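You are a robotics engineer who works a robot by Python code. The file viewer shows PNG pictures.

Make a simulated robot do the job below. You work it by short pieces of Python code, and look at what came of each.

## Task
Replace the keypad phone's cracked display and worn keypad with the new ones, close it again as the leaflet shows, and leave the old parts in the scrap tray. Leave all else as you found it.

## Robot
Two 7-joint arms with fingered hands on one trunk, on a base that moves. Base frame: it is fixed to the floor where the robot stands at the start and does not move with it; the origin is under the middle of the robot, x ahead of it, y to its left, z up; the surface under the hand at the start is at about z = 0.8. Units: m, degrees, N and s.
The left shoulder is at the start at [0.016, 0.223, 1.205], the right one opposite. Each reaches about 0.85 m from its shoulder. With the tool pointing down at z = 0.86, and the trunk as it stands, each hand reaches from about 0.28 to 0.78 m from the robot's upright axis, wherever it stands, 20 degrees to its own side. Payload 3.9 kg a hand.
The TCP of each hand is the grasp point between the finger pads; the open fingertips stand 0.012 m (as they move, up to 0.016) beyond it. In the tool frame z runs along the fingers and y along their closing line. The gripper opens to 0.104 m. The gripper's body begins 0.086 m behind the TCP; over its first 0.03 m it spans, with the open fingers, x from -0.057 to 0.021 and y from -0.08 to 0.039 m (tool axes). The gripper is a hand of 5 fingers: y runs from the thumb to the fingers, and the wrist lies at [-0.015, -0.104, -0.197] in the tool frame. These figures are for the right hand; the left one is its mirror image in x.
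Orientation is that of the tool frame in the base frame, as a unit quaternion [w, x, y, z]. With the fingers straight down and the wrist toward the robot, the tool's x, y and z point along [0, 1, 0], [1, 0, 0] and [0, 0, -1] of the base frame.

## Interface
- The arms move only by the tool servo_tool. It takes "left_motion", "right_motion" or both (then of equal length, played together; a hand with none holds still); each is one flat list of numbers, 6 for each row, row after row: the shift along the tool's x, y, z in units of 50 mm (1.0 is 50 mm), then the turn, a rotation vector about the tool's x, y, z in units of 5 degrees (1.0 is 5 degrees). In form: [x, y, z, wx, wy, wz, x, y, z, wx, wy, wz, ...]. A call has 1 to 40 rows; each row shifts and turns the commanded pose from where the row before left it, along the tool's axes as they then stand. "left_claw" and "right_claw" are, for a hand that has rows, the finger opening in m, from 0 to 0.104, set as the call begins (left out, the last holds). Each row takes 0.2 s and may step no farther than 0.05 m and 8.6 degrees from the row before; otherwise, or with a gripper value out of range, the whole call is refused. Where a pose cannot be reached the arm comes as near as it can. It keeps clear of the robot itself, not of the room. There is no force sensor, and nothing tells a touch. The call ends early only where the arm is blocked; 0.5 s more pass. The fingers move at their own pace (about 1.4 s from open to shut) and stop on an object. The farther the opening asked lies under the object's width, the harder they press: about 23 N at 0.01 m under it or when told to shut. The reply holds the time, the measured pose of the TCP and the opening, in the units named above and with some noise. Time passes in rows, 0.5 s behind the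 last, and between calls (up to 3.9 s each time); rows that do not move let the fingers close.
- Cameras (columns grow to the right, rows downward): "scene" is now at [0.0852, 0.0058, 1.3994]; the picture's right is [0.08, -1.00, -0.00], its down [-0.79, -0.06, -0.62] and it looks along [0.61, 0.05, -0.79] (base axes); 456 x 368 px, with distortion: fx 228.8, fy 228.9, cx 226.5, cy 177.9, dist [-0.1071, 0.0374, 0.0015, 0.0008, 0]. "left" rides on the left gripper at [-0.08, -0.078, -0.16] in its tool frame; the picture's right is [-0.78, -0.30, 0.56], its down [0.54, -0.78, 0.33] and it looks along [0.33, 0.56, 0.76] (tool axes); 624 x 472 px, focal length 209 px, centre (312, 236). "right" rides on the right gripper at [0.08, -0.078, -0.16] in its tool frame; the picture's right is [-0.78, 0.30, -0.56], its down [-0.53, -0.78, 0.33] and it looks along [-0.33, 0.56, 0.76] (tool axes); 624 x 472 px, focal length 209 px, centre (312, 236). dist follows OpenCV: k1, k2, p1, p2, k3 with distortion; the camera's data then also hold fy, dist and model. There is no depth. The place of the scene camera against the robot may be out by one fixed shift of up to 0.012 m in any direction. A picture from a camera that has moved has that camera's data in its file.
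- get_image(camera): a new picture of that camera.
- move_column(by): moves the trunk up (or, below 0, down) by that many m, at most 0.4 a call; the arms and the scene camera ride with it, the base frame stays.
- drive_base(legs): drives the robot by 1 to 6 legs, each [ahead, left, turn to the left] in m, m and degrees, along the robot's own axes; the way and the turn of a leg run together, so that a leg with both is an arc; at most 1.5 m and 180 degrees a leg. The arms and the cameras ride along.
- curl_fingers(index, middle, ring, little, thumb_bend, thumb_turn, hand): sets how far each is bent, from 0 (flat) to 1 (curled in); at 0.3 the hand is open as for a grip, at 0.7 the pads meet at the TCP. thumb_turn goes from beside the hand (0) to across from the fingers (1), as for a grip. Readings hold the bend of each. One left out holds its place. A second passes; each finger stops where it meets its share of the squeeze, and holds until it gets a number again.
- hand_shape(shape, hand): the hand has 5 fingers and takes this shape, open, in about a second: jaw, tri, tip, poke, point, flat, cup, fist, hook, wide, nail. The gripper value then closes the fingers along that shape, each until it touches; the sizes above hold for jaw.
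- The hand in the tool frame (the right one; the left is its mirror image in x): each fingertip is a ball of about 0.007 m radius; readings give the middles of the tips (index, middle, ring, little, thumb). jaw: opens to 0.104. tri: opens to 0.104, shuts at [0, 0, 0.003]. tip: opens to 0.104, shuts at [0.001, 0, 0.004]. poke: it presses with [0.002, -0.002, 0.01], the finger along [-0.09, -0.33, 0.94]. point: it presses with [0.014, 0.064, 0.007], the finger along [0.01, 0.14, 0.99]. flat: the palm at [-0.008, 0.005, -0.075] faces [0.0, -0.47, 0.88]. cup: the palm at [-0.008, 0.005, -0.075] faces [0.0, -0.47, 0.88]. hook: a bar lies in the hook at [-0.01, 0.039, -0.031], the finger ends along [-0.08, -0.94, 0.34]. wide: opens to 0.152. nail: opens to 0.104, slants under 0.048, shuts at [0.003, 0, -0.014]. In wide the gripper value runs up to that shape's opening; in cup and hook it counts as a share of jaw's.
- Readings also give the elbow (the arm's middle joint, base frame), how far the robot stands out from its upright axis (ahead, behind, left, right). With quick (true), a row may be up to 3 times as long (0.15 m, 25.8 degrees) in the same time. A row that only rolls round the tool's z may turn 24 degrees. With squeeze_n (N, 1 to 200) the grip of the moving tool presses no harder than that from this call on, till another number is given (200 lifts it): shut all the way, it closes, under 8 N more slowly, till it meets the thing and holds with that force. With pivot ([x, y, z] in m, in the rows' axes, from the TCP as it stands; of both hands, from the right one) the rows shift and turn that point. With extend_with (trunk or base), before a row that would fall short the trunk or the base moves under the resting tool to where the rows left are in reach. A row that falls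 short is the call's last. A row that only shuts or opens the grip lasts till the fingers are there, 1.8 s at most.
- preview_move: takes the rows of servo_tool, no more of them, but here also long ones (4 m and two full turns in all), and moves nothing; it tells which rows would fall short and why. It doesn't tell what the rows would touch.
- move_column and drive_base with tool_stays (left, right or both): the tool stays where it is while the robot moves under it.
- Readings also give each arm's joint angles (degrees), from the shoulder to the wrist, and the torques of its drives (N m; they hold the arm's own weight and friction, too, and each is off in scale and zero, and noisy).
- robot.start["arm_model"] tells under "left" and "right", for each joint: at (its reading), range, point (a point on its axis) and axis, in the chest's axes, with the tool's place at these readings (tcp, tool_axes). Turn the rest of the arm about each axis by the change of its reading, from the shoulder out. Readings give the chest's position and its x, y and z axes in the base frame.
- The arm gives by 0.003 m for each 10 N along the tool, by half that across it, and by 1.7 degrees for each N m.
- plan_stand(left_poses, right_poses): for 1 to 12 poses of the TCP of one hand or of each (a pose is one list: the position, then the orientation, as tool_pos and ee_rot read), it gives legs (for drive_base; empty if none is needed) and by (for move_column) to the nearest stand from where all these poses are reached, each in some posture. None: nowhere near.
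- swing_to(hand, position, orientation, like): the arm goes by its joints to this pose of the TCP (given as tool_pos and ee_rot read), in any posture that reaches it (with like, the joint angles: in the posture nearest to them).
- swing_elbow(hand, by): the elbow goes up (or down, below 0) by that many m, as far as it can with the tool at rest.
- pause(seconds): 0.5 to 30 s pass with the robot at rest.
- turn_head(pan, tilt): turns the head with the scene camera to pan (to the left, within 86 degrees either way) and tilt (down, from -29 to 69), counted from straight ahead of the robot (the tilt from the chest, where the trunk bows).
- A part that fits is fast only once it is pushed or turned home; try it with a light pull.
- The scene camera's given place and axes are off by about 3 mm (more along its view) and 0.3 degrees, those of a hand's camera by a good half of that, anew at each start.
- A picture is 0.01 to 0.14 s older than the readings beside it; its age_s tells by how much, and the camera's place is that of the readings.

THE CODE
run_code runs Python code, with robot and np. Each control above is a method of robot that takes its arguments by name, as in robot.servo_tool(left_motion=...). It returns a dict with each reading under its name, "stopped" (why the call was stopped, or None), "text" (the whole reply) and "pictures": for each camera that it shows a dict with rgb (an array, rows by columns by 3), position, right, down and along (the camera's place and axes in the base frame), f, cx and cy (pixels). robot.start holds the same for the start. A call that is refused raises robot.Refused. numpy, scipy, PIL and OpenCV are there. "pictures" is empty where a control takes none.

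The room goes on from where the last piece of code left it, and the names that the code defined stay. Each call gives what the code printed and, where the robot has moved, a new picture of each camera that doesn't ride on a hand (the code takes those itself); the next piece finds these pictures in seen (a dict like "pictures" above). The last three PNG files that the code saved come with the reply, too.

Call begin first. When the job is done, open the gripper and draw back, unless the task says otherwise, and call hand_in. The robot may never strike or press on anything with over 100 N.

Request:
begin()

```text
The code runs in /workdir/runs/start0.
clock: 0.0
left_tool_pos: [0.5364, 0.0738, 1.0341]
left_ee_rot: [-0.001, 0.707, 0.707, -0.001]
left_finger_gap: 0.1035
left_shape: jaw
left_bend: [0.3, 0.3, 0.3, 0.3, 0.3, 0.97]
left_fingertips: [[-0.0056, 0.0572, 0.0028], [0.0106, 0.0594, 0.0032], [0.0282, 0.0595, 0.0001], [0.0427, 0.0567, -0.0192], [0.0, -0.0596, 0.0028]]
left_joint angles: [60.2, 14.6, -42.1, 99.5, 26.1, -105.6, 45.1]
left_joint torques: [15.86, 0.17, 5.69, 5.17, -0.38, 0.61, 0.02]
left_elbow: [0.2954, 0.2892, 1.0501]
right_tool_pos: [0.4214, -0.2762, 1.01]
right_ee_rot: [0.0, 0.707, 0.707, -0.001]
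right_finger_gap: 0.1035
right_shape: jaw
right_bend: [0.3, 0.3, 0.3, 0.3, 0.3, 0.97]
right_fingertips: [[0.0065, 0.0582, 0.0031], [-0.0111, 0.0589, 0.0039], [-0.0278, 0.059, 0.0005], [-0.043, 0.057, -0.0187], [0.0007, -0.0598, 0.0018]]
right_joint angles: [28.9, 29.8, -2.0, 129.1, 32.0, -113.8, 21.6]
right_joint torques: [13.52, 3.42, 4.34, 3.62, -0.24, 1.12, -0.01]
right_elbow: [0.1659, -0.3834, 0.9602]
trunk travel left (down, up): [-0.319, 0.072]
robot x, y, heading: [0.0013, -0.0022, -0.1]
stands out: [0.614, 0.355, 0.363, 0.458]
chest position: [-0.0228, -0.0009, 1.2046]
chest axes: [[0.9998, 0.0, -0.0215], [0.0, 1.0, 0.0008], [0.0215, -0.0008, 0.9998]]
head pan, tilt: [4.7, 50.8]
at 0 s; pictures: scene
```

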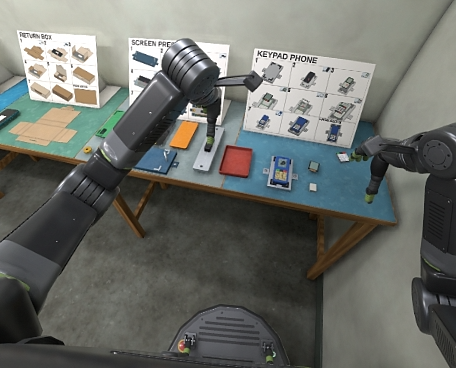

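```python
import numpy as np, cv2
from PIL import Image
print(robot.start.keys())
print(robot.start["arm_model"])
for c in ["scene","left","right"]:
    r=robot.get_image(camera=c)
    p=r["pictures"][c]
    print({k:v for k,v in p.items() if k!='rgb'})
    im=Image.fromarray(p['rgb'])
    im=im.resize((im.width*(3 if c=='scene' else 2),im.height*(3 if c=='scene' else 2)),Image.LANCZOS)
    im.save(f"{c}.png")
print(r['text'])
```

```text
dict_keys(['stopped', 'text', 'clock', 'left_tool_pos', 'left_ee_rot', 'left_finger_gap', 'left_shape', 'left_bend', 'left_fingertips', 'left_joint angles', 'left_joint torques', 'left_elbow', 'right_tool_pos', 'right_ee_rot', 'right_finger_gap', 'right_shape', 'right_bend', 'right_fingertips', 'right_joint angles', 'right_joint torques', 'right_elbow', 'trunk travel left (down, up)', 'robot x, y, heading', 'stands out', 'chest position', 'chest axes', 'head pan, tilt', 'pictures', 'arm_model'])
{'left': {'at': [60.16, 14.57, -42.11, 99.54, 26.12, -105.58, 45.06], 'range': [[-66.0, 170.0], [-23.0, 147.0], [-147.0, 147.0], [2.0, 144.0], [-164.0, 164.0], [-115.0, 115.0], [-172.0, 172.0]], 'point': [[0.0385, 0.1545, 0.0005], [0.0385, 0.224, 0.0004], [0.1211, 0.2487, -0.0468], [0.324, 0.2933, -0.1458], [0.378, 0.2302, -0.0922], [0.4537, 0.0901, 0.0379], [0.4877, 0.0901, -0.0053]], 'axis': [[0.0, -1.0, 0.0008], [0.4965, 0.0007, 0.8681], [-0.8401, -0.2512, 0.4807], [-0.1709, -0.7185, -0.6742], [-0.3683, 0.6812, -0.6326], [-0.5558, -0.7068, -0.4375], [-0.6189, 0.0006, 0.7854]], 'slides': [False, False, False, False, False, False, False], 'tcp': [0.5624, 0.075, -0.1571], 'tool_axes': [[-0.0001, 1.0, -0.0008], [0.9998, 0.0002, 0.0216], [0.0216, -0.0008, -0.9998]]}, 'right': {'at': [28.91, 29.79, -1.98, 129.14, 31.96, -113.75, 21.6], 'range': [[-66.0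, 170.0], [-23.0, 147.0], [-147.0, 147.0], [2.0, 144.0], [-164.0, 164.0], [-115.0, 115.0], [-172.0, 172.0]], 'point': [[0.0385, -0.1526, 0.0007], [0.0385, -0.2221, 0.0008], [0.0798, -0.271, -0.0738], [0.1939, -0.3844, -0.2384], [0.2521, -0.3591, -0.1627], [0.3383, -0.2897, 0.0106], [0.3723, -0.2897, -0.0326]], 'axis': [[0.0, -1.0, 0.0008], [-0.8748, -0.0004, -0.4846], [0.4205, -0.4975, -0.7587], [-0.2104, -0.867, 0.4518], [0.419, 0.3376, 0.8429], [0.2891, -0.9296, 0.2286], [0.619, -0.0006, -0.7854]], 'slides': [False, False, False, False, False, False, False], 'tcp': [0.447, -0.2748, -0.1843], 'tool_axes': [[0.0, 1.0, -0.0008], [0.9998, 0.0, 0.0217], [0.0217, -0.0008, -0.9998]]}}
{'position': array([0.0852, 0.0058, 1.3994]), 'right': array([ 0.0824, -0.9966, -0.0026]), 'down': array([-0.7856, -0.0634, -0.6155]), 'along': array([ 0.6133,  0.0527, -0.7881]), 'f': 228.8, 'cx': 226.5, 'cy': 177.9, 'fy': 228.9, 'dist': array([-0.1071,  0.0374,  0.0015,  0.0008,  0.    ]), 'model': 'radial', 'age_s': 0.032}
{'position': array([ 0.4611, -0.0068,  1.194 ]), 'right': array([-0.2973, -0.7754, -0.5572]), 'down': array([-0.777 ,  0.5356, -0.3307]), 'along': array([ 0.5549,  0.3346, -0.7617]), 'f': 209.4, 'cx': 312.0, 'cy': 236.0, 'age_s': 0.027}
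{'position': array([ 0.3438, -0.1973,  1.1686]), 'right': array([ 0.2968, -0.777 ,  0.5551]), 'down': array([-0.777 , -0.5344, -0.3327]), 'along': array([ 0.5551, -0.3326, -0.7624]), 'f': 209.4, 'cx': 312.0, 'cy': 236.0, 'age_s': 0.045}
taken
at 0 s; pictures: scene.png, left.png, right.png
```

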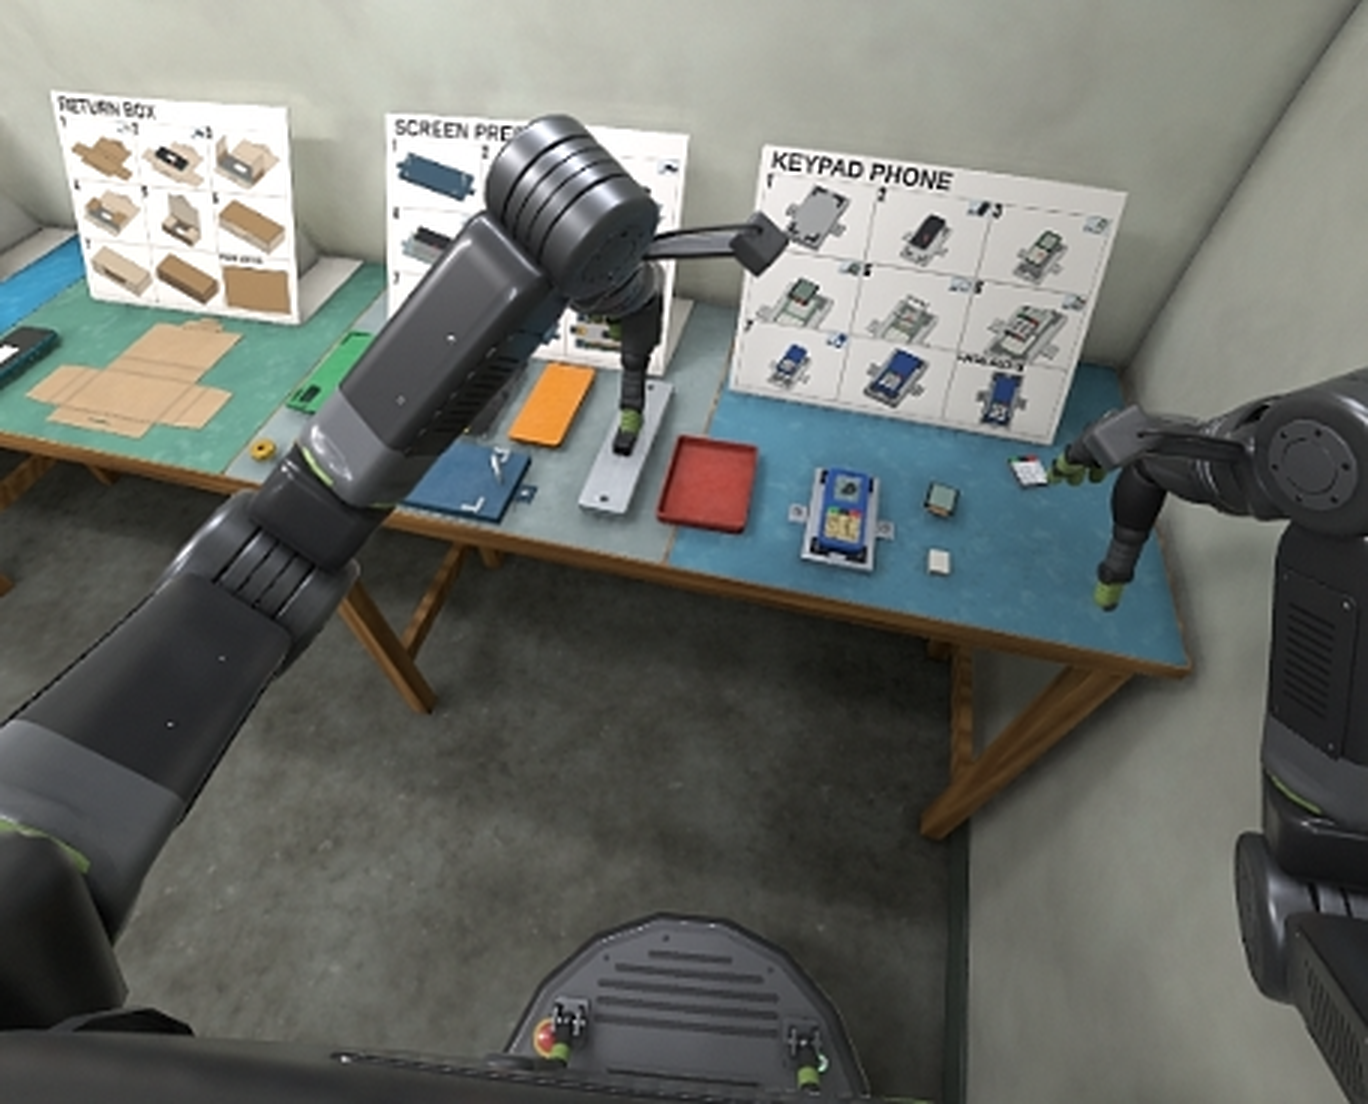

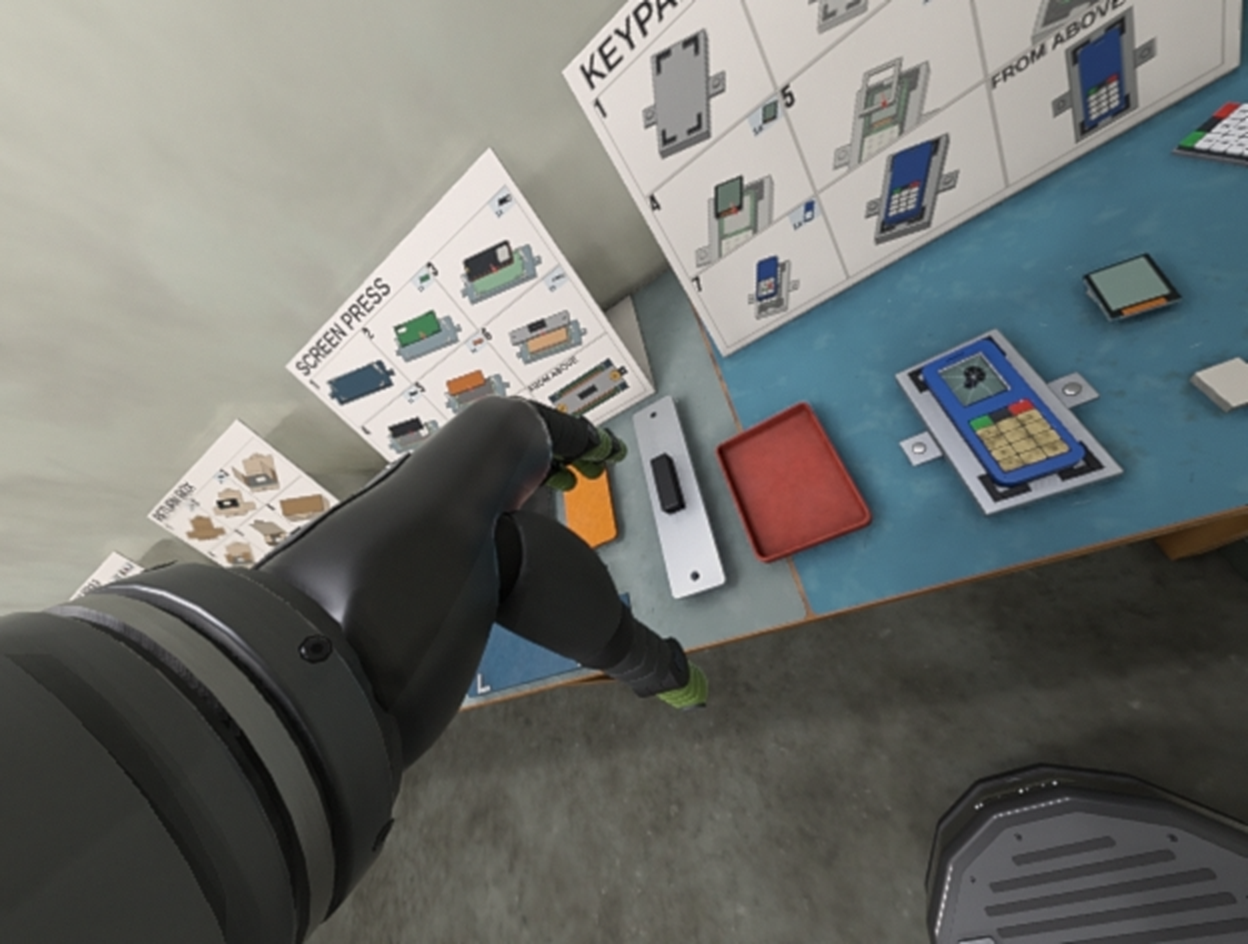

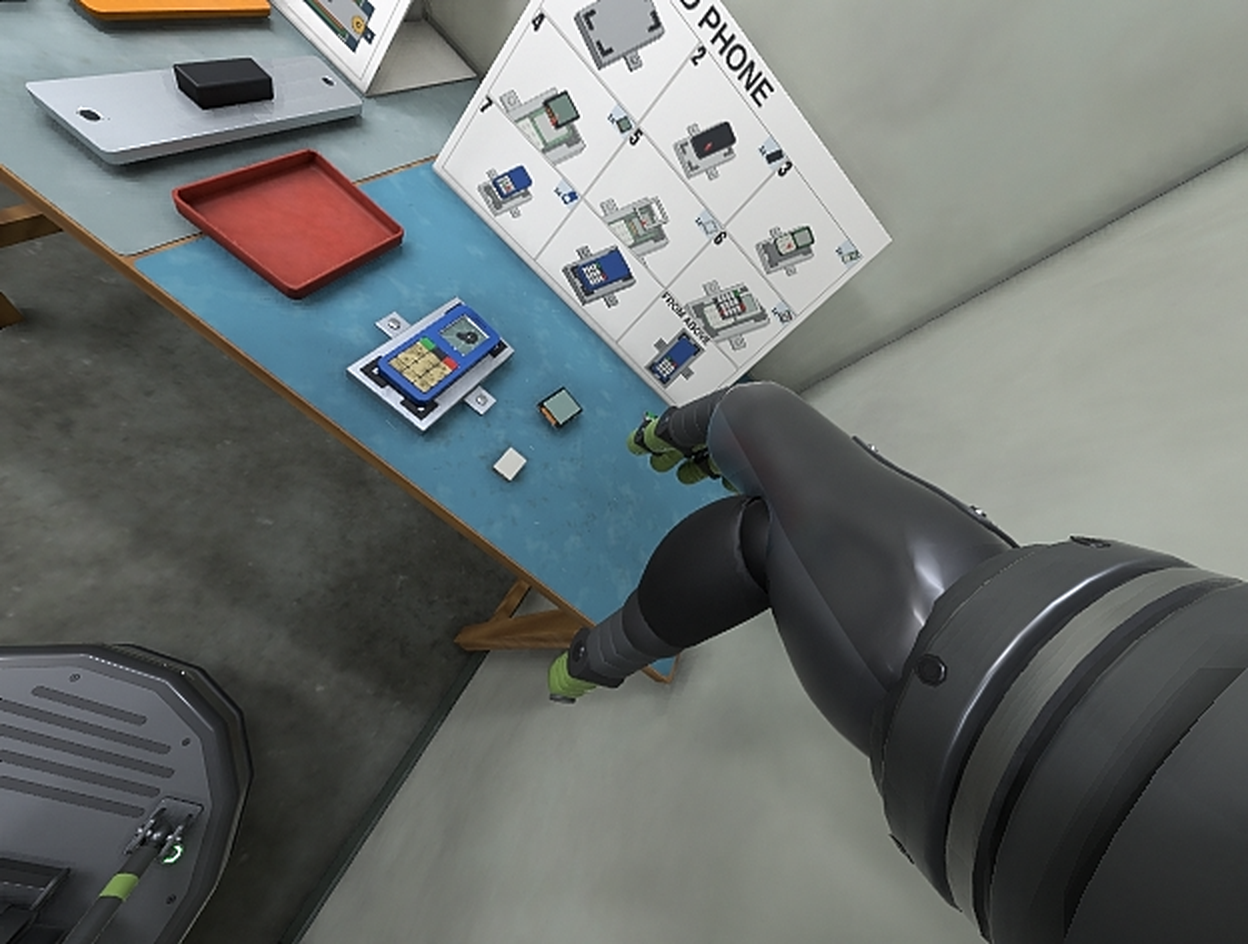

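```python
import os
os.makedirs('lib',exist_ok=True)
src='''
import numpy as np, cv2
from PIL import Image, ImageDraw
from scipy.spatial.transform import Rotation as Rot
np.set_printoptions(precision=4,suppress=True,linewidth=160)
def q2R(q): return Rot.from_quat([q[1],q[2],q[3],q[0]]).as_matrix()
def R2q(R):
    q=Rot.from_matrix(R).as_quat(); return [float(q[3]),float(q[0]),float(q[1]),float(q[2])]
def camR(p):
    R=np.stack([p['right'],p['down'],p['along']],1)
    u,s,vt=np.linalg.svd(R); return u@vt
def Kmat(p): return np.array([[p['f'],0,p['cx']],[0,p.get('fy',p['f']),p['cy']],[0,0,1.]])
def ray(p,uv):
    uv=np.array(uv,float)
    if 'dist' in p and p['dist'] is not None:
        n=cv2.undistortPoints(uv.reshape(1,1,2),Kmat(p),np.array(p['dist'],float)).ravel()
    else: n=(uv-[p['cx'],p['cy']])/p['f']
    d=camR(p)@np.array([n[0],n[1],1.]); return np.array(p['position']),d/np.linalg.norm(d)
def proj(p,X):
    X=np.array(X,float); c=(X-p['position'])@camR(p)
    x=c[...,0]/c[...,2]; y=c[...,1]/c[...,2]
    if 'dist' in p and p['dist'] is not None:
        k1,k2,p1,p2,k3=p['dist']; r2=x*x+y*y; f=1+k1*r2+k2*r2*r2+k3*r2**3
        x,y=x*f+2*p1*x*y+p2*(r2+2*x*x), y*f+p1*(r2+2*y*y)+2*p2*x*y
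    return np.stack([x*p['f']+p['cx'],y*p.get('fy',p['f'])+p['cy']],-1)
def onz(p,uv,z):
    o,d=ray(p,uv); return o+d*(z-o[2])/d[2]
def tri(*obs):
    A=np.zeros((3,3)); b=np.zeros(3); rs=[]
    for p,uv in obs:
        o,d=ray(p,uv); M=np.eye(3)-np.outer(d,d); A+=M; b+=M@o; rs.append((o,M))
    X=np.linalg.solve(A,b)
    return X,[round(float(np.linalg.norm(M@(X-o)))*1000,2) for o,M in rs]
def crop(p,box,s,name=None):
    im=Image.fromarray(p['rgb']).crop(box); im=im.resize((int(im.width*s),int(im.height*s)),Image.BICUBIC)
    if name: im.save(name)
    return im
def plane(p,O,U,V,w,h,res):
    # O top-left; U,V unit vectors to right, down; size in m; res m/px
    i,j=np.meshgrid(np.arange(int(round(w/res))),np.arange(int(round(h/res))))
    X=np.array(O)+i[...,None]*res*np.array(U)+j[...,None]*res*np.array(V)
    uv=proj(p,X).astype(np.float32)
    return cv2.remap(p['rgb'],uv[...,0],uv[...,1],cv2.INTER_CUBIC)
'''
open('lib/h.py','w').write(src); exec(src)
P0={c:robot.get_image(camera=c)['pictures'][c] for c in ['scene','left','right']}
L,Rr,S=P0['left'],P0['right'],P0['scene']
def t3(l,r,s=None):
    o=[]
    if l: o.append((L,np.array(l)/2-0.25))
    if r: o.append((Rr,np.array(r)/2-0.25))
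    if s: o.append((S,np.array(s)/3-0.33))
    return tri(*o)
print('boltL',t3((919,448),(394,323)))
print('boltR',t3((1071,388),(481,399)))
print('disp',t3((1130,285),(561,406)))
print('crack',t3((973,378),(467,337)))
print('leaf BL',t3((724,355),(434,166)))
print('leaf TL',t3((563,70),None,(765,146)))
print('leaf TR',t3(None,(892,240),(1127,193)))
print('leaf BR',t3((1240,65),None,(1053,443)))
print('white',onz(Rr,(255,231),0.81))
print('keypad',onz(S,(1028/3,470/3),0.805))
print('tray',t3((795,482),(293,225)))
print('edge',onz(S,(668/3,565/3),0.8),onz(S,(1190/3,665/3),0.8),onz(S,(1120/3,368/3),0.8))
```

```text
boltL (array([ 0.5942, -0.0892,  0.8115]), [1.31, 1.31])
boltR (array([ 0.5792, -0.1859,  0.8105]), [0.78, 0.78])
disp (array([ 0.6212, -0.2536,  0.8188]), [1.62, 1.62])
crack (array([ 0.6155, -0.1446,  0.8291]), [1.4, 1.4])
leaf BL (array([ 0.7961, -0.0076,  0.8139]), [1.66, 1.66])
leaf TL (array([ 0.9156, -0.0258,  1.0722]), [3.39, 3.39])
leaf TR (array([ 0.8619, -0.4284,  1.0693]), [3.32, 3.32])
leaf BR (array([ 0.7256, -0.4082,  0.8125]), [0.4, 0.4])
white [ 0.539  -0.2402  0.81  ]
keypad [ 0.6803 -0.3691  0.805 ]
tray (array([0.6126, 0.006 , 0.8256]), [2.66, 2.66])
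edge [0.5083 0.0547 0.8   ] [ 0.4265 -0.4807  0.8   ] [ 0.9058 -0.562   0.8   ]
at 0 s; pictures: none, as the robot has not moved
```

```python
src2='''
import pickle
ST={'r':robot.start}
CMD={h:(np.array(robot.start[h+'_tool_pos']),q2R(robot.start[h+'_ee_rot'])) for h in ['left','right']}
def upd(r):
    ST['r']=r; return r
def meas(h):
    r=ST['r']; return np.array(r[h+'_tool_pos']),q2R(r[h+'_ee_rot'])
def resync(h): CMD[h]=meas(h)
R0=np.array([[0,1,0],[1,0,0],[0,0,-1.]]).T
def Rz(a): return Rot.from_euler('z',a,degrees=True).as_matrix()
def Rax(ax,a): 
    ax=np.array(ax,float); return Rot.from_rotvec(ax/np.linalg.norm(ax)*np.radians(a)).as_matrix()
def down(yaw=0,pitch=0,roll=0):
    # pitch>0: fingers lean toward tool +y ; roll>0: fingers lean toward tool +x
    return Rz(yaw)@R0@Rax([1,0,0],-pitch)@Rax([0,1,0],roll)
def rows_to(p0,Ra,p1,Rb,step=0.025,astep=6,n=None):
    rv=Rot.from_matrix(Ra.T@Rb).as_rotvec(); ang=np.degrees(np.linalg.norm(rv))
    if n is None: n=int(max(1,np.ceil(np.linalg.norm(p1-p0)/step-1e-6),np.ceil(ang/astep-1e-6)))
    rows=[]; R=Ra.copy(); dR=Rot.from_rotvec(rv/n).as_matrix()
    for i in range(n):
        rows.append(list(R.T@(p1-p0)/n/0.05)+list(np.degrees(rv/n)/5)); R=R@dR
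    return rows
def rep(h):
    r=ST['r']; p,R=meas(h); pc,Rc=CMD[h]
    print(h,'t',r['clock'],'pos',p,'err mm',np.round((p-pc)*1000,1),'rot err',np.round(np.degrees(Rot.from_matrix(R@Rc.T).as_rotvec()),1),'gap',r[h+'_finger_gap'],'stopped',r['stopped'])
def move(h,pos=None,R=None,claw=None,step=0.025,astep=6,hold=0,quiet=False,**kw):
    p0,Ra=CMD[h]
    p1=p0.copy() if pos is None else np.array(pos,float); Rb=Ra if R is None else R
    rows=rows_to(p0,Ra,p1,Rb,step,astep)+[[0]*6]*hold
    for i in range(0,len(rows),40):
        a={h+'_motion':[float(x) for r_ in rows[i:i+40] for x in r_]}
        if claw is not None: a[h+'_claw']=float(claw)
        r=upd(robot.servo_tool(**a,**kw))
        if r['stopped']:
            print('STOPPED',r['text']); resync(h); return r
    CMD[h]=(p1,Rb)
    if not quiet: rep(h)
    return r
def rel(h,d,**kw): return move(h,CMD[h][0]+np.array(d,float),**kw)
def prev(h,pos,R):
    p0,Ra=CMD[h]; rows=rows_to(p0,Ra,np.array(pos,float),R,0.04,8)
    r=robot.preview_move(**{h+'_motion':[float(x) for r_ in rows for x in r_]}); return r['text']
PIC={}
def snap(c,name=None,s=2):
    r=robot.get_image(camera=c); p=r['pictures'][c]
    if name:
        PIC[name]=p; pickle.dump(p,open('lib/'+name+'.pkl','wb'))
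        if s: crop(p,(0,0,p['rgb'].shape[1],p['rgb'].shape[0]),s,name+'.png')
    return p
'''
open('lib/m.py','w').write(src2); exec(src2)
print(prev('right',[0.66,-0.25,0.93],down(-25,10)))
move('right',[0.60,-0.27,0.95],down(-20,15))
print(ST['r']['text'])
p=snap('right','a1')
```

```text
every row is in reach
right fingertips at the last pose, as now bent (base frame): [[0.714, -0.268, 0.938], [0.708, -0.284, 0.937], [0.7, -0.299, 0.941], [0.689, -0.311, 0.96], [0.607, -0.225, 0.919]]
right t 2.9 pos [ 0.5984 -0.2702  0.9506] err mm [-1.6 -0.2  0.6] rot err [ 0.  -0.  -0.1] gap 0.1036 stopped None
clock: 2.9
left_tool_pos: [0.5364, 0.0742, 1.034]
left_ee_rot: [-0.001, 0.707, 0.707, 0.0]
left_finger_gap: 0.1035
left_shape: jaw
left_bend: [0.3, 0.3, 0.3, 0.3, 0.3, 0.97]
left_fingertips: [[-0.0056, 0.0572, 0.0028], [0.0106, 0.0594, 0.0032], [0.0282, 0.0595, 0.0001], [0.0427, 0.0567, -0.0192], [0.0, -0.0596, 0.0028]]
left_joint angles: [60.2, 14.6, -42.1, 99.6, 26.2, -105.8, 45.1]
left_joint torques: [15.86, 0.28, 5.75, 5.21, -0.4, 0.62, 0.01]
left_elbow: [0.2954, 0.2892, 1.0501]
right_tool_pos: [0.5984, -0.2702, 0.9506]
right_ee_rot: [0.107, 0.813, 0.568, 0.075]
right_finger_gap: 0.1036
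right_shape: jaw
right_bend: [0.3, 0.3, 0.3, 0.3, 0.3, 0.97]
right_fingertips: [[0.0065, 0.0582, 0.0031], [-0.0111, 0.0589, 0.0039], [-0.0278, 0.059, 0.0005], [-0.043, 0.057, -0.0187], [0.0007, -0.0598, 0.0018]]
right_joint angles: [36.3, 21.0, -19.7, 98.5, -0.6, -83.2, 37.2]
right_joint torques: [18.06, 1.91, 5.17, 6.32, -0.54, 1.09, -0.08]
right_elbow: [0.2085, -0.3337, 0.9637]
right joints allow a turn about the tool's z of: [140.0, -160.0]
trunk travel left (down, up): [-0.319, 0.072]
robot x, y, heading: [0.0013, -0.0022, -0.1]
stands out: [0.666, 0.355, 0.363, 0.406]
chest position: [-0.0225, -0.0012, 1.2039]
chest axes: [[0.9998, 0.0, -0.0223], [0.0, 1.0, 0.0005], [0.0223, -0.0005, 0.9998]]
head pan, tilt: [4.7, 50.8]
at 3 s; pictures: scene, a1.png
```

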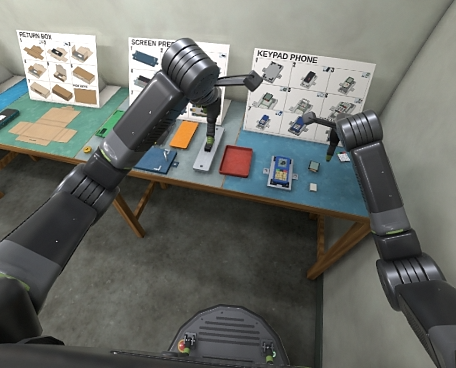

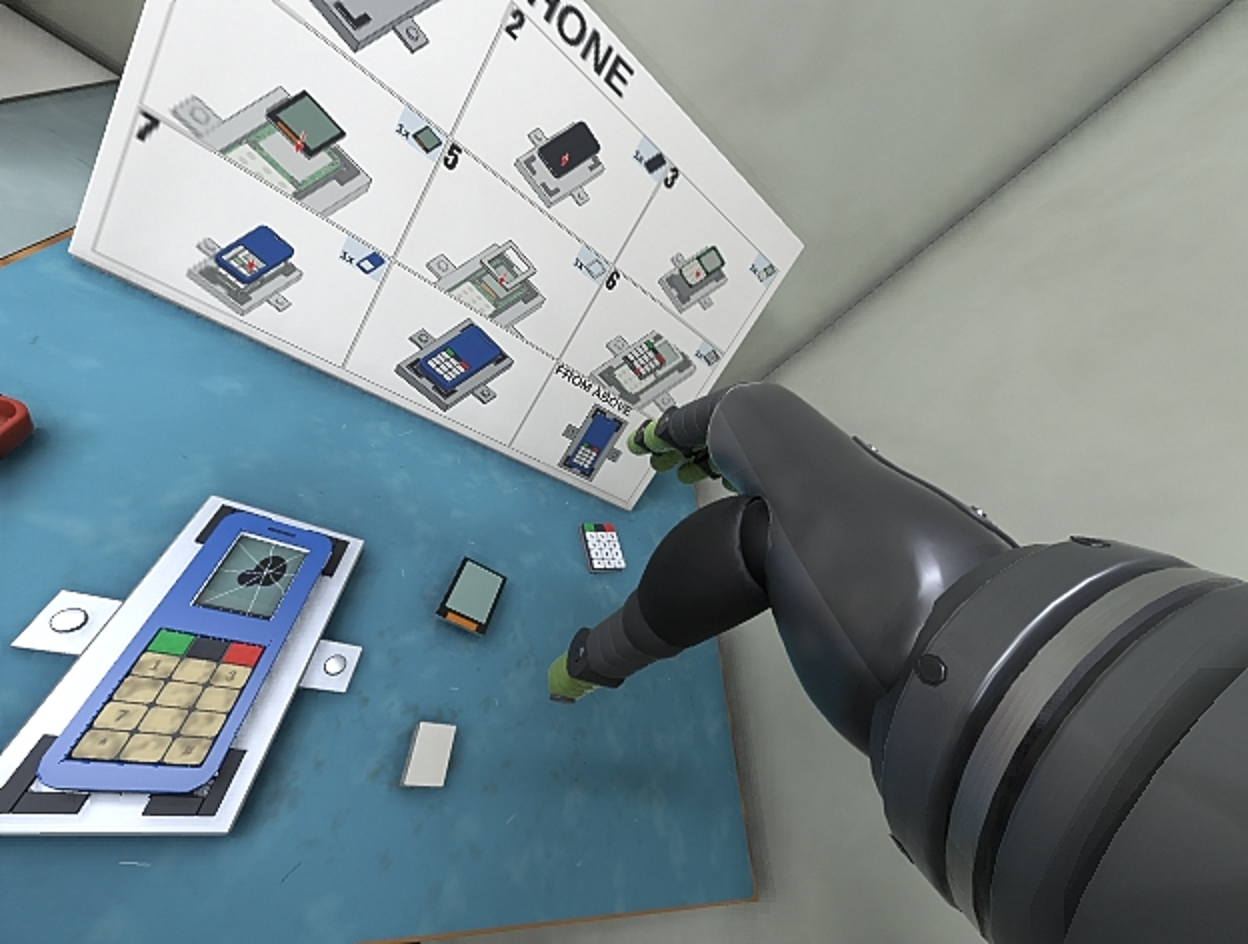

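```python
A1=PIC['a1']
def h2(uv): return np.array(uv,float)/2-0.25
print('BL',tri((A1,h2((69,251))),(Rr,h2((434,166))),(L,h2((724,355)))))
print('TR',tri((A1,h2((804,245))),(Rr,h2((892,240)))))
print('BR',tri((A1,h2((630,508))),(L,h2((1240,65)))))
print('boltL',tri((A1,h2((69,620))),(Rr,h2((394,323))),(L,h2((919,448)))))
print('boltR',tri((A1,h2((335,664))),(Rr,h2((481,399))),(L,h2((1071,388)))))
BL=np.array([0.796,-0.0076,0.812]);BR=np.array([0.7256,-0.4082,0.812]);TR=np.array([0.855,-0.428,1.07])
U=(BR-BL)/np.linalg.norm(BR-BL); V=BR-TR; V-=U*(V@U); Hh=np.linalg.norm(V); V/=Hh
print(U,V,Hh)
im=plane(A1,BL-V*Hh,U,V,0.41,Hh,0.0003); Image.fromarray(im).save('leaf.png')
```

```text
BL (array([ 0.7988, -0.0076,  0.8127]), [2.1, 0.74, 2.77])
TR (array([ 0.878 , -0.4386,  1.068 ]), [0.78, 0.78])
BR (array([ 0.7102, -0.3842,  0.8402]), [3.62, 3.62])
boltL (array([ 0.5968, -0.0896,  0.8084]), [2.06, 0.96, 2.55])
boltR (array([ 0.5813, -0.1871,  0.808 ]), [2.06, 0.93, 1.96])
[-0.1731 -0.9849  0.    ] [-0.4456  0.0783 -0.8918] 0.2892957201444825
at 3 s; pictures: leaf.png
```

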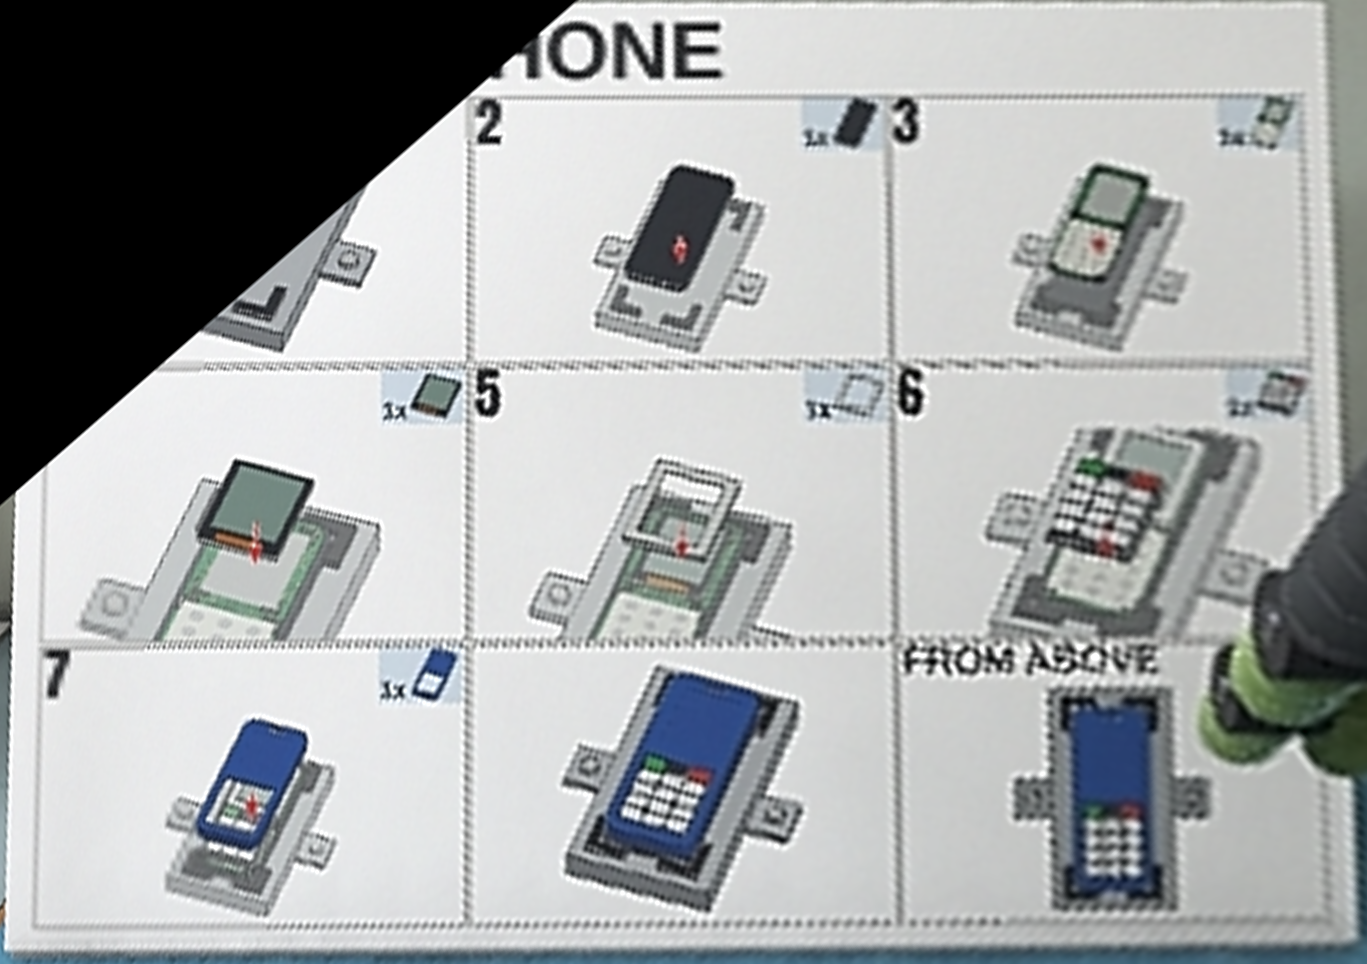

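```python
for uv in [(952,860),(948,1000),(945,1095)]:
    print('wall foot',onz(S,np.array(uv)/3-0.33,0))
for uv in [(480,662),(293,940)]:
    print('wall foot R',onz(Rr,h2(uv),0))
for uv in [(752,900),(720,650),(365,943)]:
    print('bench edge',onz(A1,h2(uv),0.803))
def topview(p,cx,cy,z,w,h,res,yaw=0):
    u=Rz(yaw)@np.array([1.,0,0]); v=Rz(yaw)@np.array([0,1.,0])
    O=np.array([cx,cy,z])+u*h/2+v*w/2
    return plane(p,O,-v,-u,w,h,res)
Image.fromarray(topview(A1,0.59,-0.24,0.815,0.4,0.3,0.0003,-9)).save('top.png')
```

```text
wall foot [ 0.4209 -0.4902  0.    ]
wall foot [ 0.1832 -0.452   0.    ]
wall foot [ 0.0467 -0.4293  0.    ]
wall foot R [ 0.4508 -0.5214  0.    ]
wall foot R [-0.0627 -0.4306  0.    ]
bench edge [ 0.4296 -0.4799  0.803 ]
bench edge [ 0.6016 -0.5151  0.803 ]
bench edge [ 0.4721 -0.2252  0.803 ]
at 3 s; pictures: top.png
```

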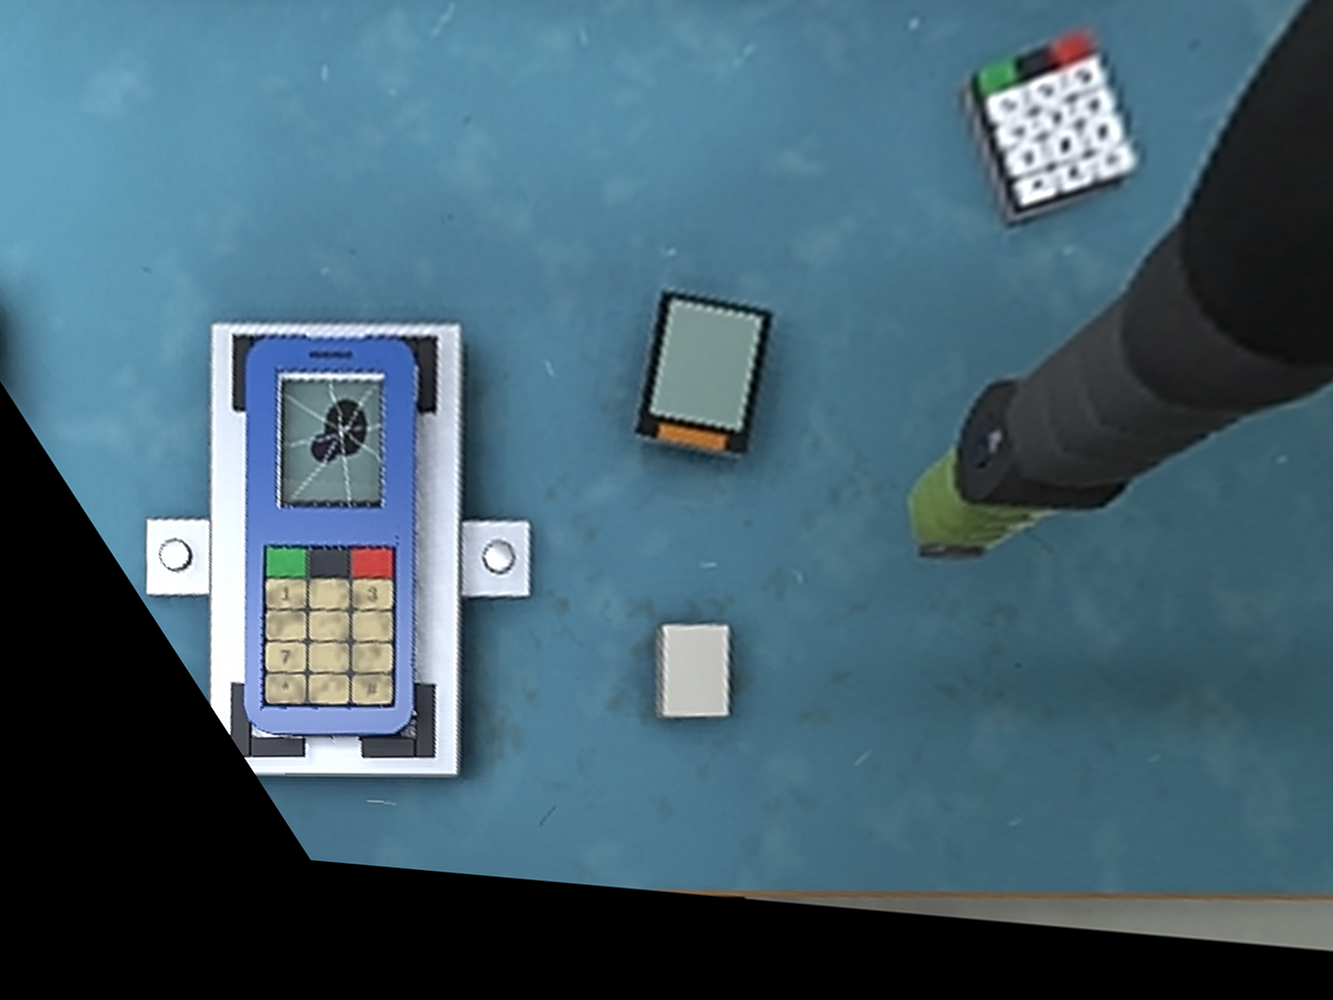

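```python
move('right',[0.52,-0.22,1.0],down(0))
print(ST['r']['stands out'],ST['r']['right_elbow'])
r=upd(robot.drive_base(legs=[[0.105,0.05,0],[0,0,-9]]))
print(r['text'])
resync('left');resync('right')
```

```text
right t 4.3 pos [ 0.5196 -0.2204  0.999 ] err mm [-0.4 -0.4 -1. ] rot err [0.  0.  0.1] gap 0.1036 stopped None
[0.614, 0.355, 0.363, 0.413] [0.2285, -0.3421, 0.9841]
clock: 6.6
left_tool_pos: [0.6487, 0.0397, 1.0345]
left_ee_rot: [-0.002, 0.76, 0.65, 0.0]
left_finger_gap: 0.1036
left_shape: jaw
left_bend: [0.3, 0.3, 0.3, 0.3, 0.3, 0.97]
left_fingertips: [[-0.0056, 0.0572, 0.0028], [0.0106, 0.0594, 0.0032], [0.0282, 0.0595, 0.0001], [0.0427, 0.0567, -0.0192], [0.0, -0.0596, 0.0028]]
left_joint angles: [60.2, 14.6, -42.1, 99.6, 26.2, -105.7, 45.0]
left_joint torques: [15.62, 0.28, 5.74, 5.13, -0.37, 0.63, 0.02]
left_elbow: [0.4474, 0.2925, 1.0511]
right_tool_pos: [0.5857, -0.2486, 0.9992]
right_ee_rot: [0.0, 0.76, 0.65, 0.0]
right_finger_gap: 0.1036
right_shape: jaw
right_bend: [0.3, 0.3, 0.3, 0.3, 0.3, 0.97]
right_fingertips: [[0.0065, 0.0582, 0.0031], [-0.0111, 0.0589, 0.0039], [-0.0278, 0.059, 0.0005], [-0.043, 0.057, -0.0187], [0.0007, -0.0598, 0.0018]]
right_joint angles: [41.4, 22.3, -16.5, 109.5, 23.1, -104.8, 22.8]
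right_joint torques: [18.63, 1.51, 4.99, 4.8, -0.28, 1.0, -0.03]
right_elbow: [0.2797, -0.3248, 0.9854]
trunk travel left (down, up): [-0.319, 0.073]
robot x, y, heading: [0.1084, 0.0509, -8.9]
stands out: [0.614, 0.355, 0.363, 0.413]
chest position: [0.0855, 0.0544, 1.2048]
chest axes: [[0.9874, -0.1569, -0.0224], [0.157, 0.9876, 0.0005], [0.0221, -0.0041, 0.9997]]
head pan, tilt: [4.7, 50.8]
at 7 s; pictures: scene
```

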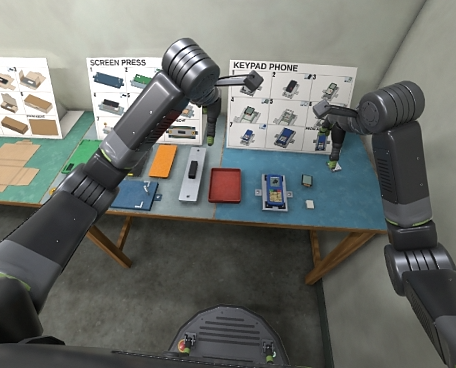

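```python
src3='''
YB=-9.0
RB=Rz(YB)
def B(u,v,z): return RB@np.array([u,v,z],float)
def toB(X): return np.array(X,float)@RB
def D(yaw=0,pitch=0,roll=0): return down(yaw+YB,pitch,roll)
CAMT={'right':np.array([0.08,-0.078,-0.16]),'left':np.array([-0.08,-0.078,-0.16])}
def clear(h,pos,R):
    m=1 if h=='right' else -1
    r=ST['r']
    pts=[(np.array(t),0.008) for t in r[h+'_fingertips']]
    pts+=[(np.array([m*x,y,z]),rad) for x,y,z,rad in [(-0.015,-0.104,-0.197,0.06),(-0.015,-0.06,-0.145,0.048),(0.08,-0.078,-0.16,0.025),(0.008,0.05,-0.06,0.018),(-0.045,0.05,-0.07,0.018),(0,-0.04,-0.07,0.025),(-0.02,0,-0.11,0.04)]]
    o={'bench':9,'leaf':9,'wall':9}
    for t,rad in pts:
        u,v,z=toB(pos+R@t)
        if u+rad>0.5: o['bench']=min(o['bench'],z-rad-0.803)
        if z-rad<1.08: o['leaf']=min(o['leaf'],(0.783-u)*0.89+(z-0.81)*0.455-rad)
        o['wall']=min(o['wall'],v+0.425-rad)
    return {k:round(float(x),3) for k,x in o.items()}
def repB(h):
    p,R=meas(h); print(h,'B',toB(p),'elbow',toB(ST['r'][h+'_elbow']),'j',ST['r'][h+'_joint angles'],'out',ST['r']['stands out'])
def tv(p,u,v,z,w,h,res,name=None,grid=0.01):
    O=B(u+h/2,v+w/2,z)
    im=Image.fromarray(plane(p,O,B(0,-1,0),B(-1,0,0),w,h,res))
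    if grid:
        d=ImageDraw.Draw(im)
        for k in np.arange(np.ceil((u-h/2)/grid),(u+h/2)/grid):
            y=(u+h/2-k*grid)/res; d.line([(0,y),(10,y)],fill=(255,255,0)); d.text((12,y-5),'%d'%round(k*grid*1000),fill=(255,255,0))
        for k in np.arange(np.ceil((v-w/2)/grid),(v+w/2)/grid):
            x=(v+w/2-k*grid)/res; d.line([(x,0),(x,10)],fill=(255,255,0)); d.text((x-8,12),'%d'%round(k*grid*1000),fill=(255,255,0))
    if name: im.save(name)
    return im
def hcat(ims,name):
    W=sum(i.width for i in ims); H=max(i.height for i in ims); o=Image.new('RGB',(W,H)); x=0
    for i in ims: o.paste(i,(x,0)); x+=i.width
    o.save(name); return o
def look(p,X,fov,n=900,up=(0,0,1),name=None):
    # virtual upright camera aimed at X, showing a width of fov metres there
    o=np.array(p['position']); a=np.array(X)-o; dist=np.linalg.norm(a); a/=dist
    r_=np.cross(a,up); r_/=np.linalg.norm(r_); d_=np.cross(a,r_)
    w,h=(fov,fov*0.75) if np.isscalar(fov) else fov
    im=Image.fromarray(plane(p,np.array(X)-r_*w/2-d_*h/2,r_,d_,w,h,w/n))
    if name: im.save(name)
    return im
'''
open('lib/b.py','w').write(src3); exec(src3)
move('left',B(0.55,0.27,1.03),D(0)); repB('left')
pos,R=B(0.66,-0.13,0.875),D(0,0)
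print(clear('right',pos,R))
move('right',pos,R); repB('right')
p=snap('right','b1')
tv(p,0.604,-0.042,0.825,0.14,0.16,0.00015,'t.png')
```

```text
left t 9.3 pos [0.5857 0.1817 1.0305] err mm [0.2 1.1 0.5] rot err [0.  0.2 0.1] gap 0.1036 stopped None
left B [0.5501 0.2711 1.0305] elbow [0.3167 0.508  1.0649] j [52.7, 43.3, -37.1, 124.0, 44.4, -103.2, 50.1] out [0.595, 0.355, 0.516, 0.412]
{'bench': 0.06, 'leaf': 0.077, 'wall': 0.22}
right t 11.2 pos [ 0.6298 -0.231   0.8742] err mm [-1.7  0.6 -0.8] rot err [0.  0.  0.1] gap 0.1036 stopped None
right B [ 0.6582 -0.1296  0.8742] elbow [ 0.2977 -0.2508  0.9516] j [33.8, 18.2, -22.1, 94.0, 15.2, -83.0, 22.4] out [0.637, 0.355, 0.516, 0.389]
at 11 s; pictures: scene, b1.png, t.png
```

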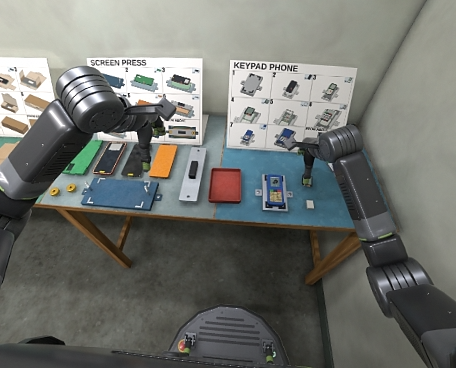

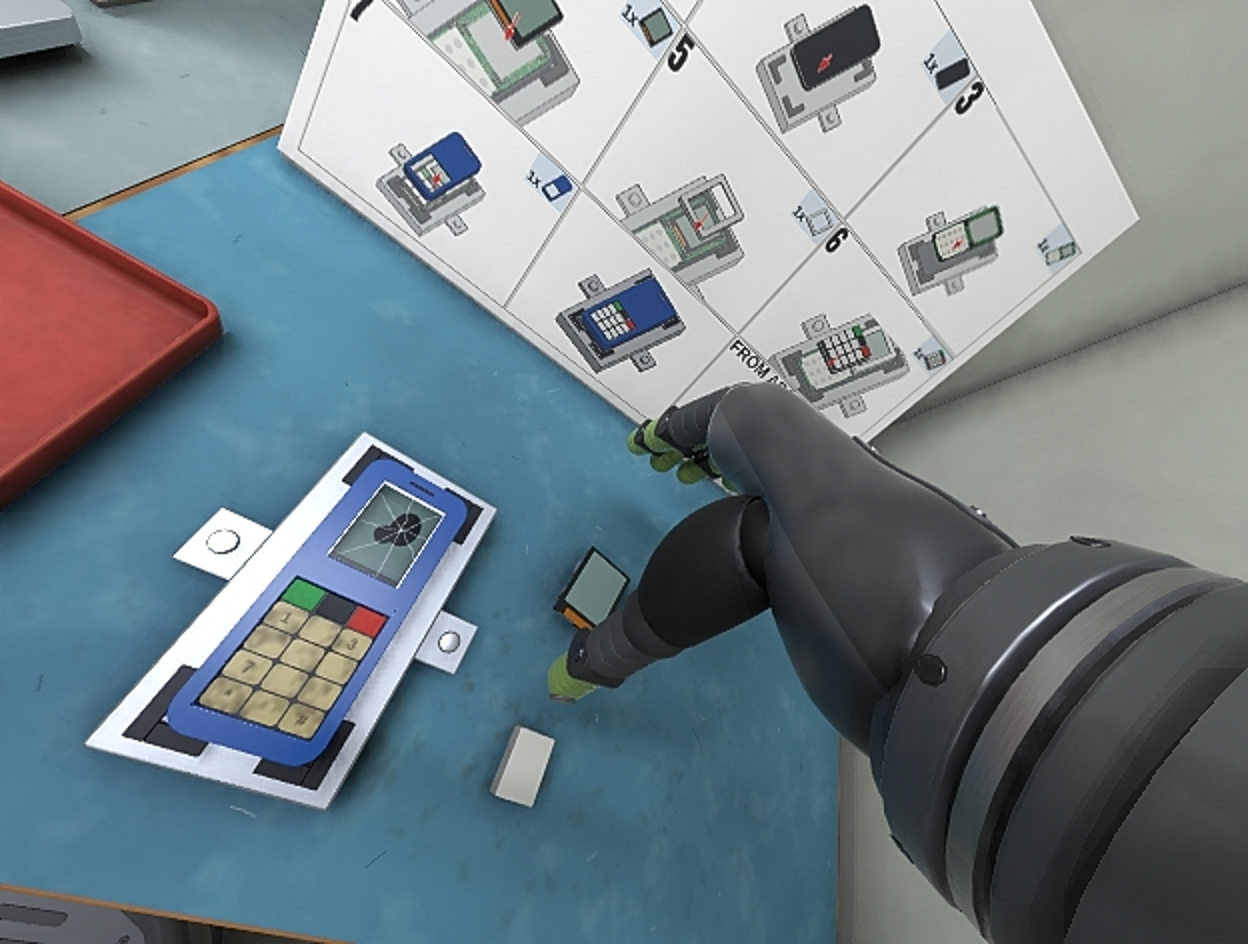

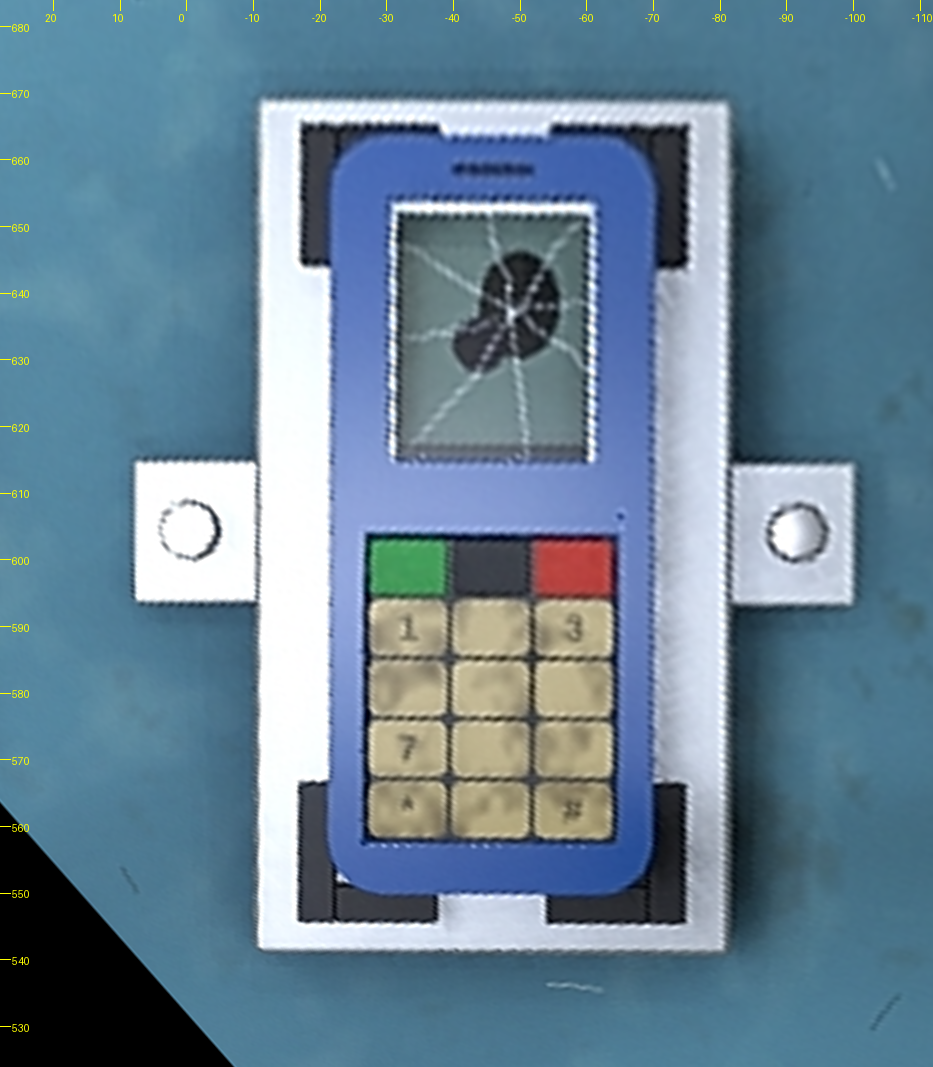

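```python
def campose(h,cam,R): return np.array(cam)-R@CAMT[h]
R=D(0,45); pos=campose('right',B(0.50,-0.085,0.915),R)
print(toB(pos),clear('right',pos,R),prev('right',pos,R))
move('right',CMD['right'][0]+[0,0,0.025],D(0,20))
move('right',pos,R); repB('right')
p=snap('right','b2')
look(p,B(0.59,-0.046,0.82),0.15,1200,name='t.png')
```

```text
[ 0.6683 -0.165   0.857 ] {'bench': 0.002, 'leaf': 0.094, 'wall': 0.185} every row is in reach
right fingertips at the last pose, as now bent (base frame): [[0.677, -0.267, 0.896], [0.676, -0.284, 0.896], [0.67, -0.3, 0.899], [0.653, -0.313, 0.911], [0.594, -0.26, 0.814]]
right t 12.4 pos [ 0.6301 -0.2294  0.9002] err mm [-1.4  2.2  0.2] rot err [-0.1 -0.3 -0.1] gap 0.1036 stopped None
right t 14.0 pos [ 0.6324 -0.2649  0.8573] err mm [-1.9  2.6  0.3] rot err [ 0.   0.1 -0.2] gap 0.1036 stopped None
right B [ 0.6661 -0.1627  0.8573] elbow [ 0.1567 -0.2409  0.8886] j [5.7, 15.3, -10.9, 98.7, -20.3, -22.2, 36.3] out [0.623, 0.356, 0.516, 0.37]
at 14 s; pictures: scene, b2.png, t.png
```

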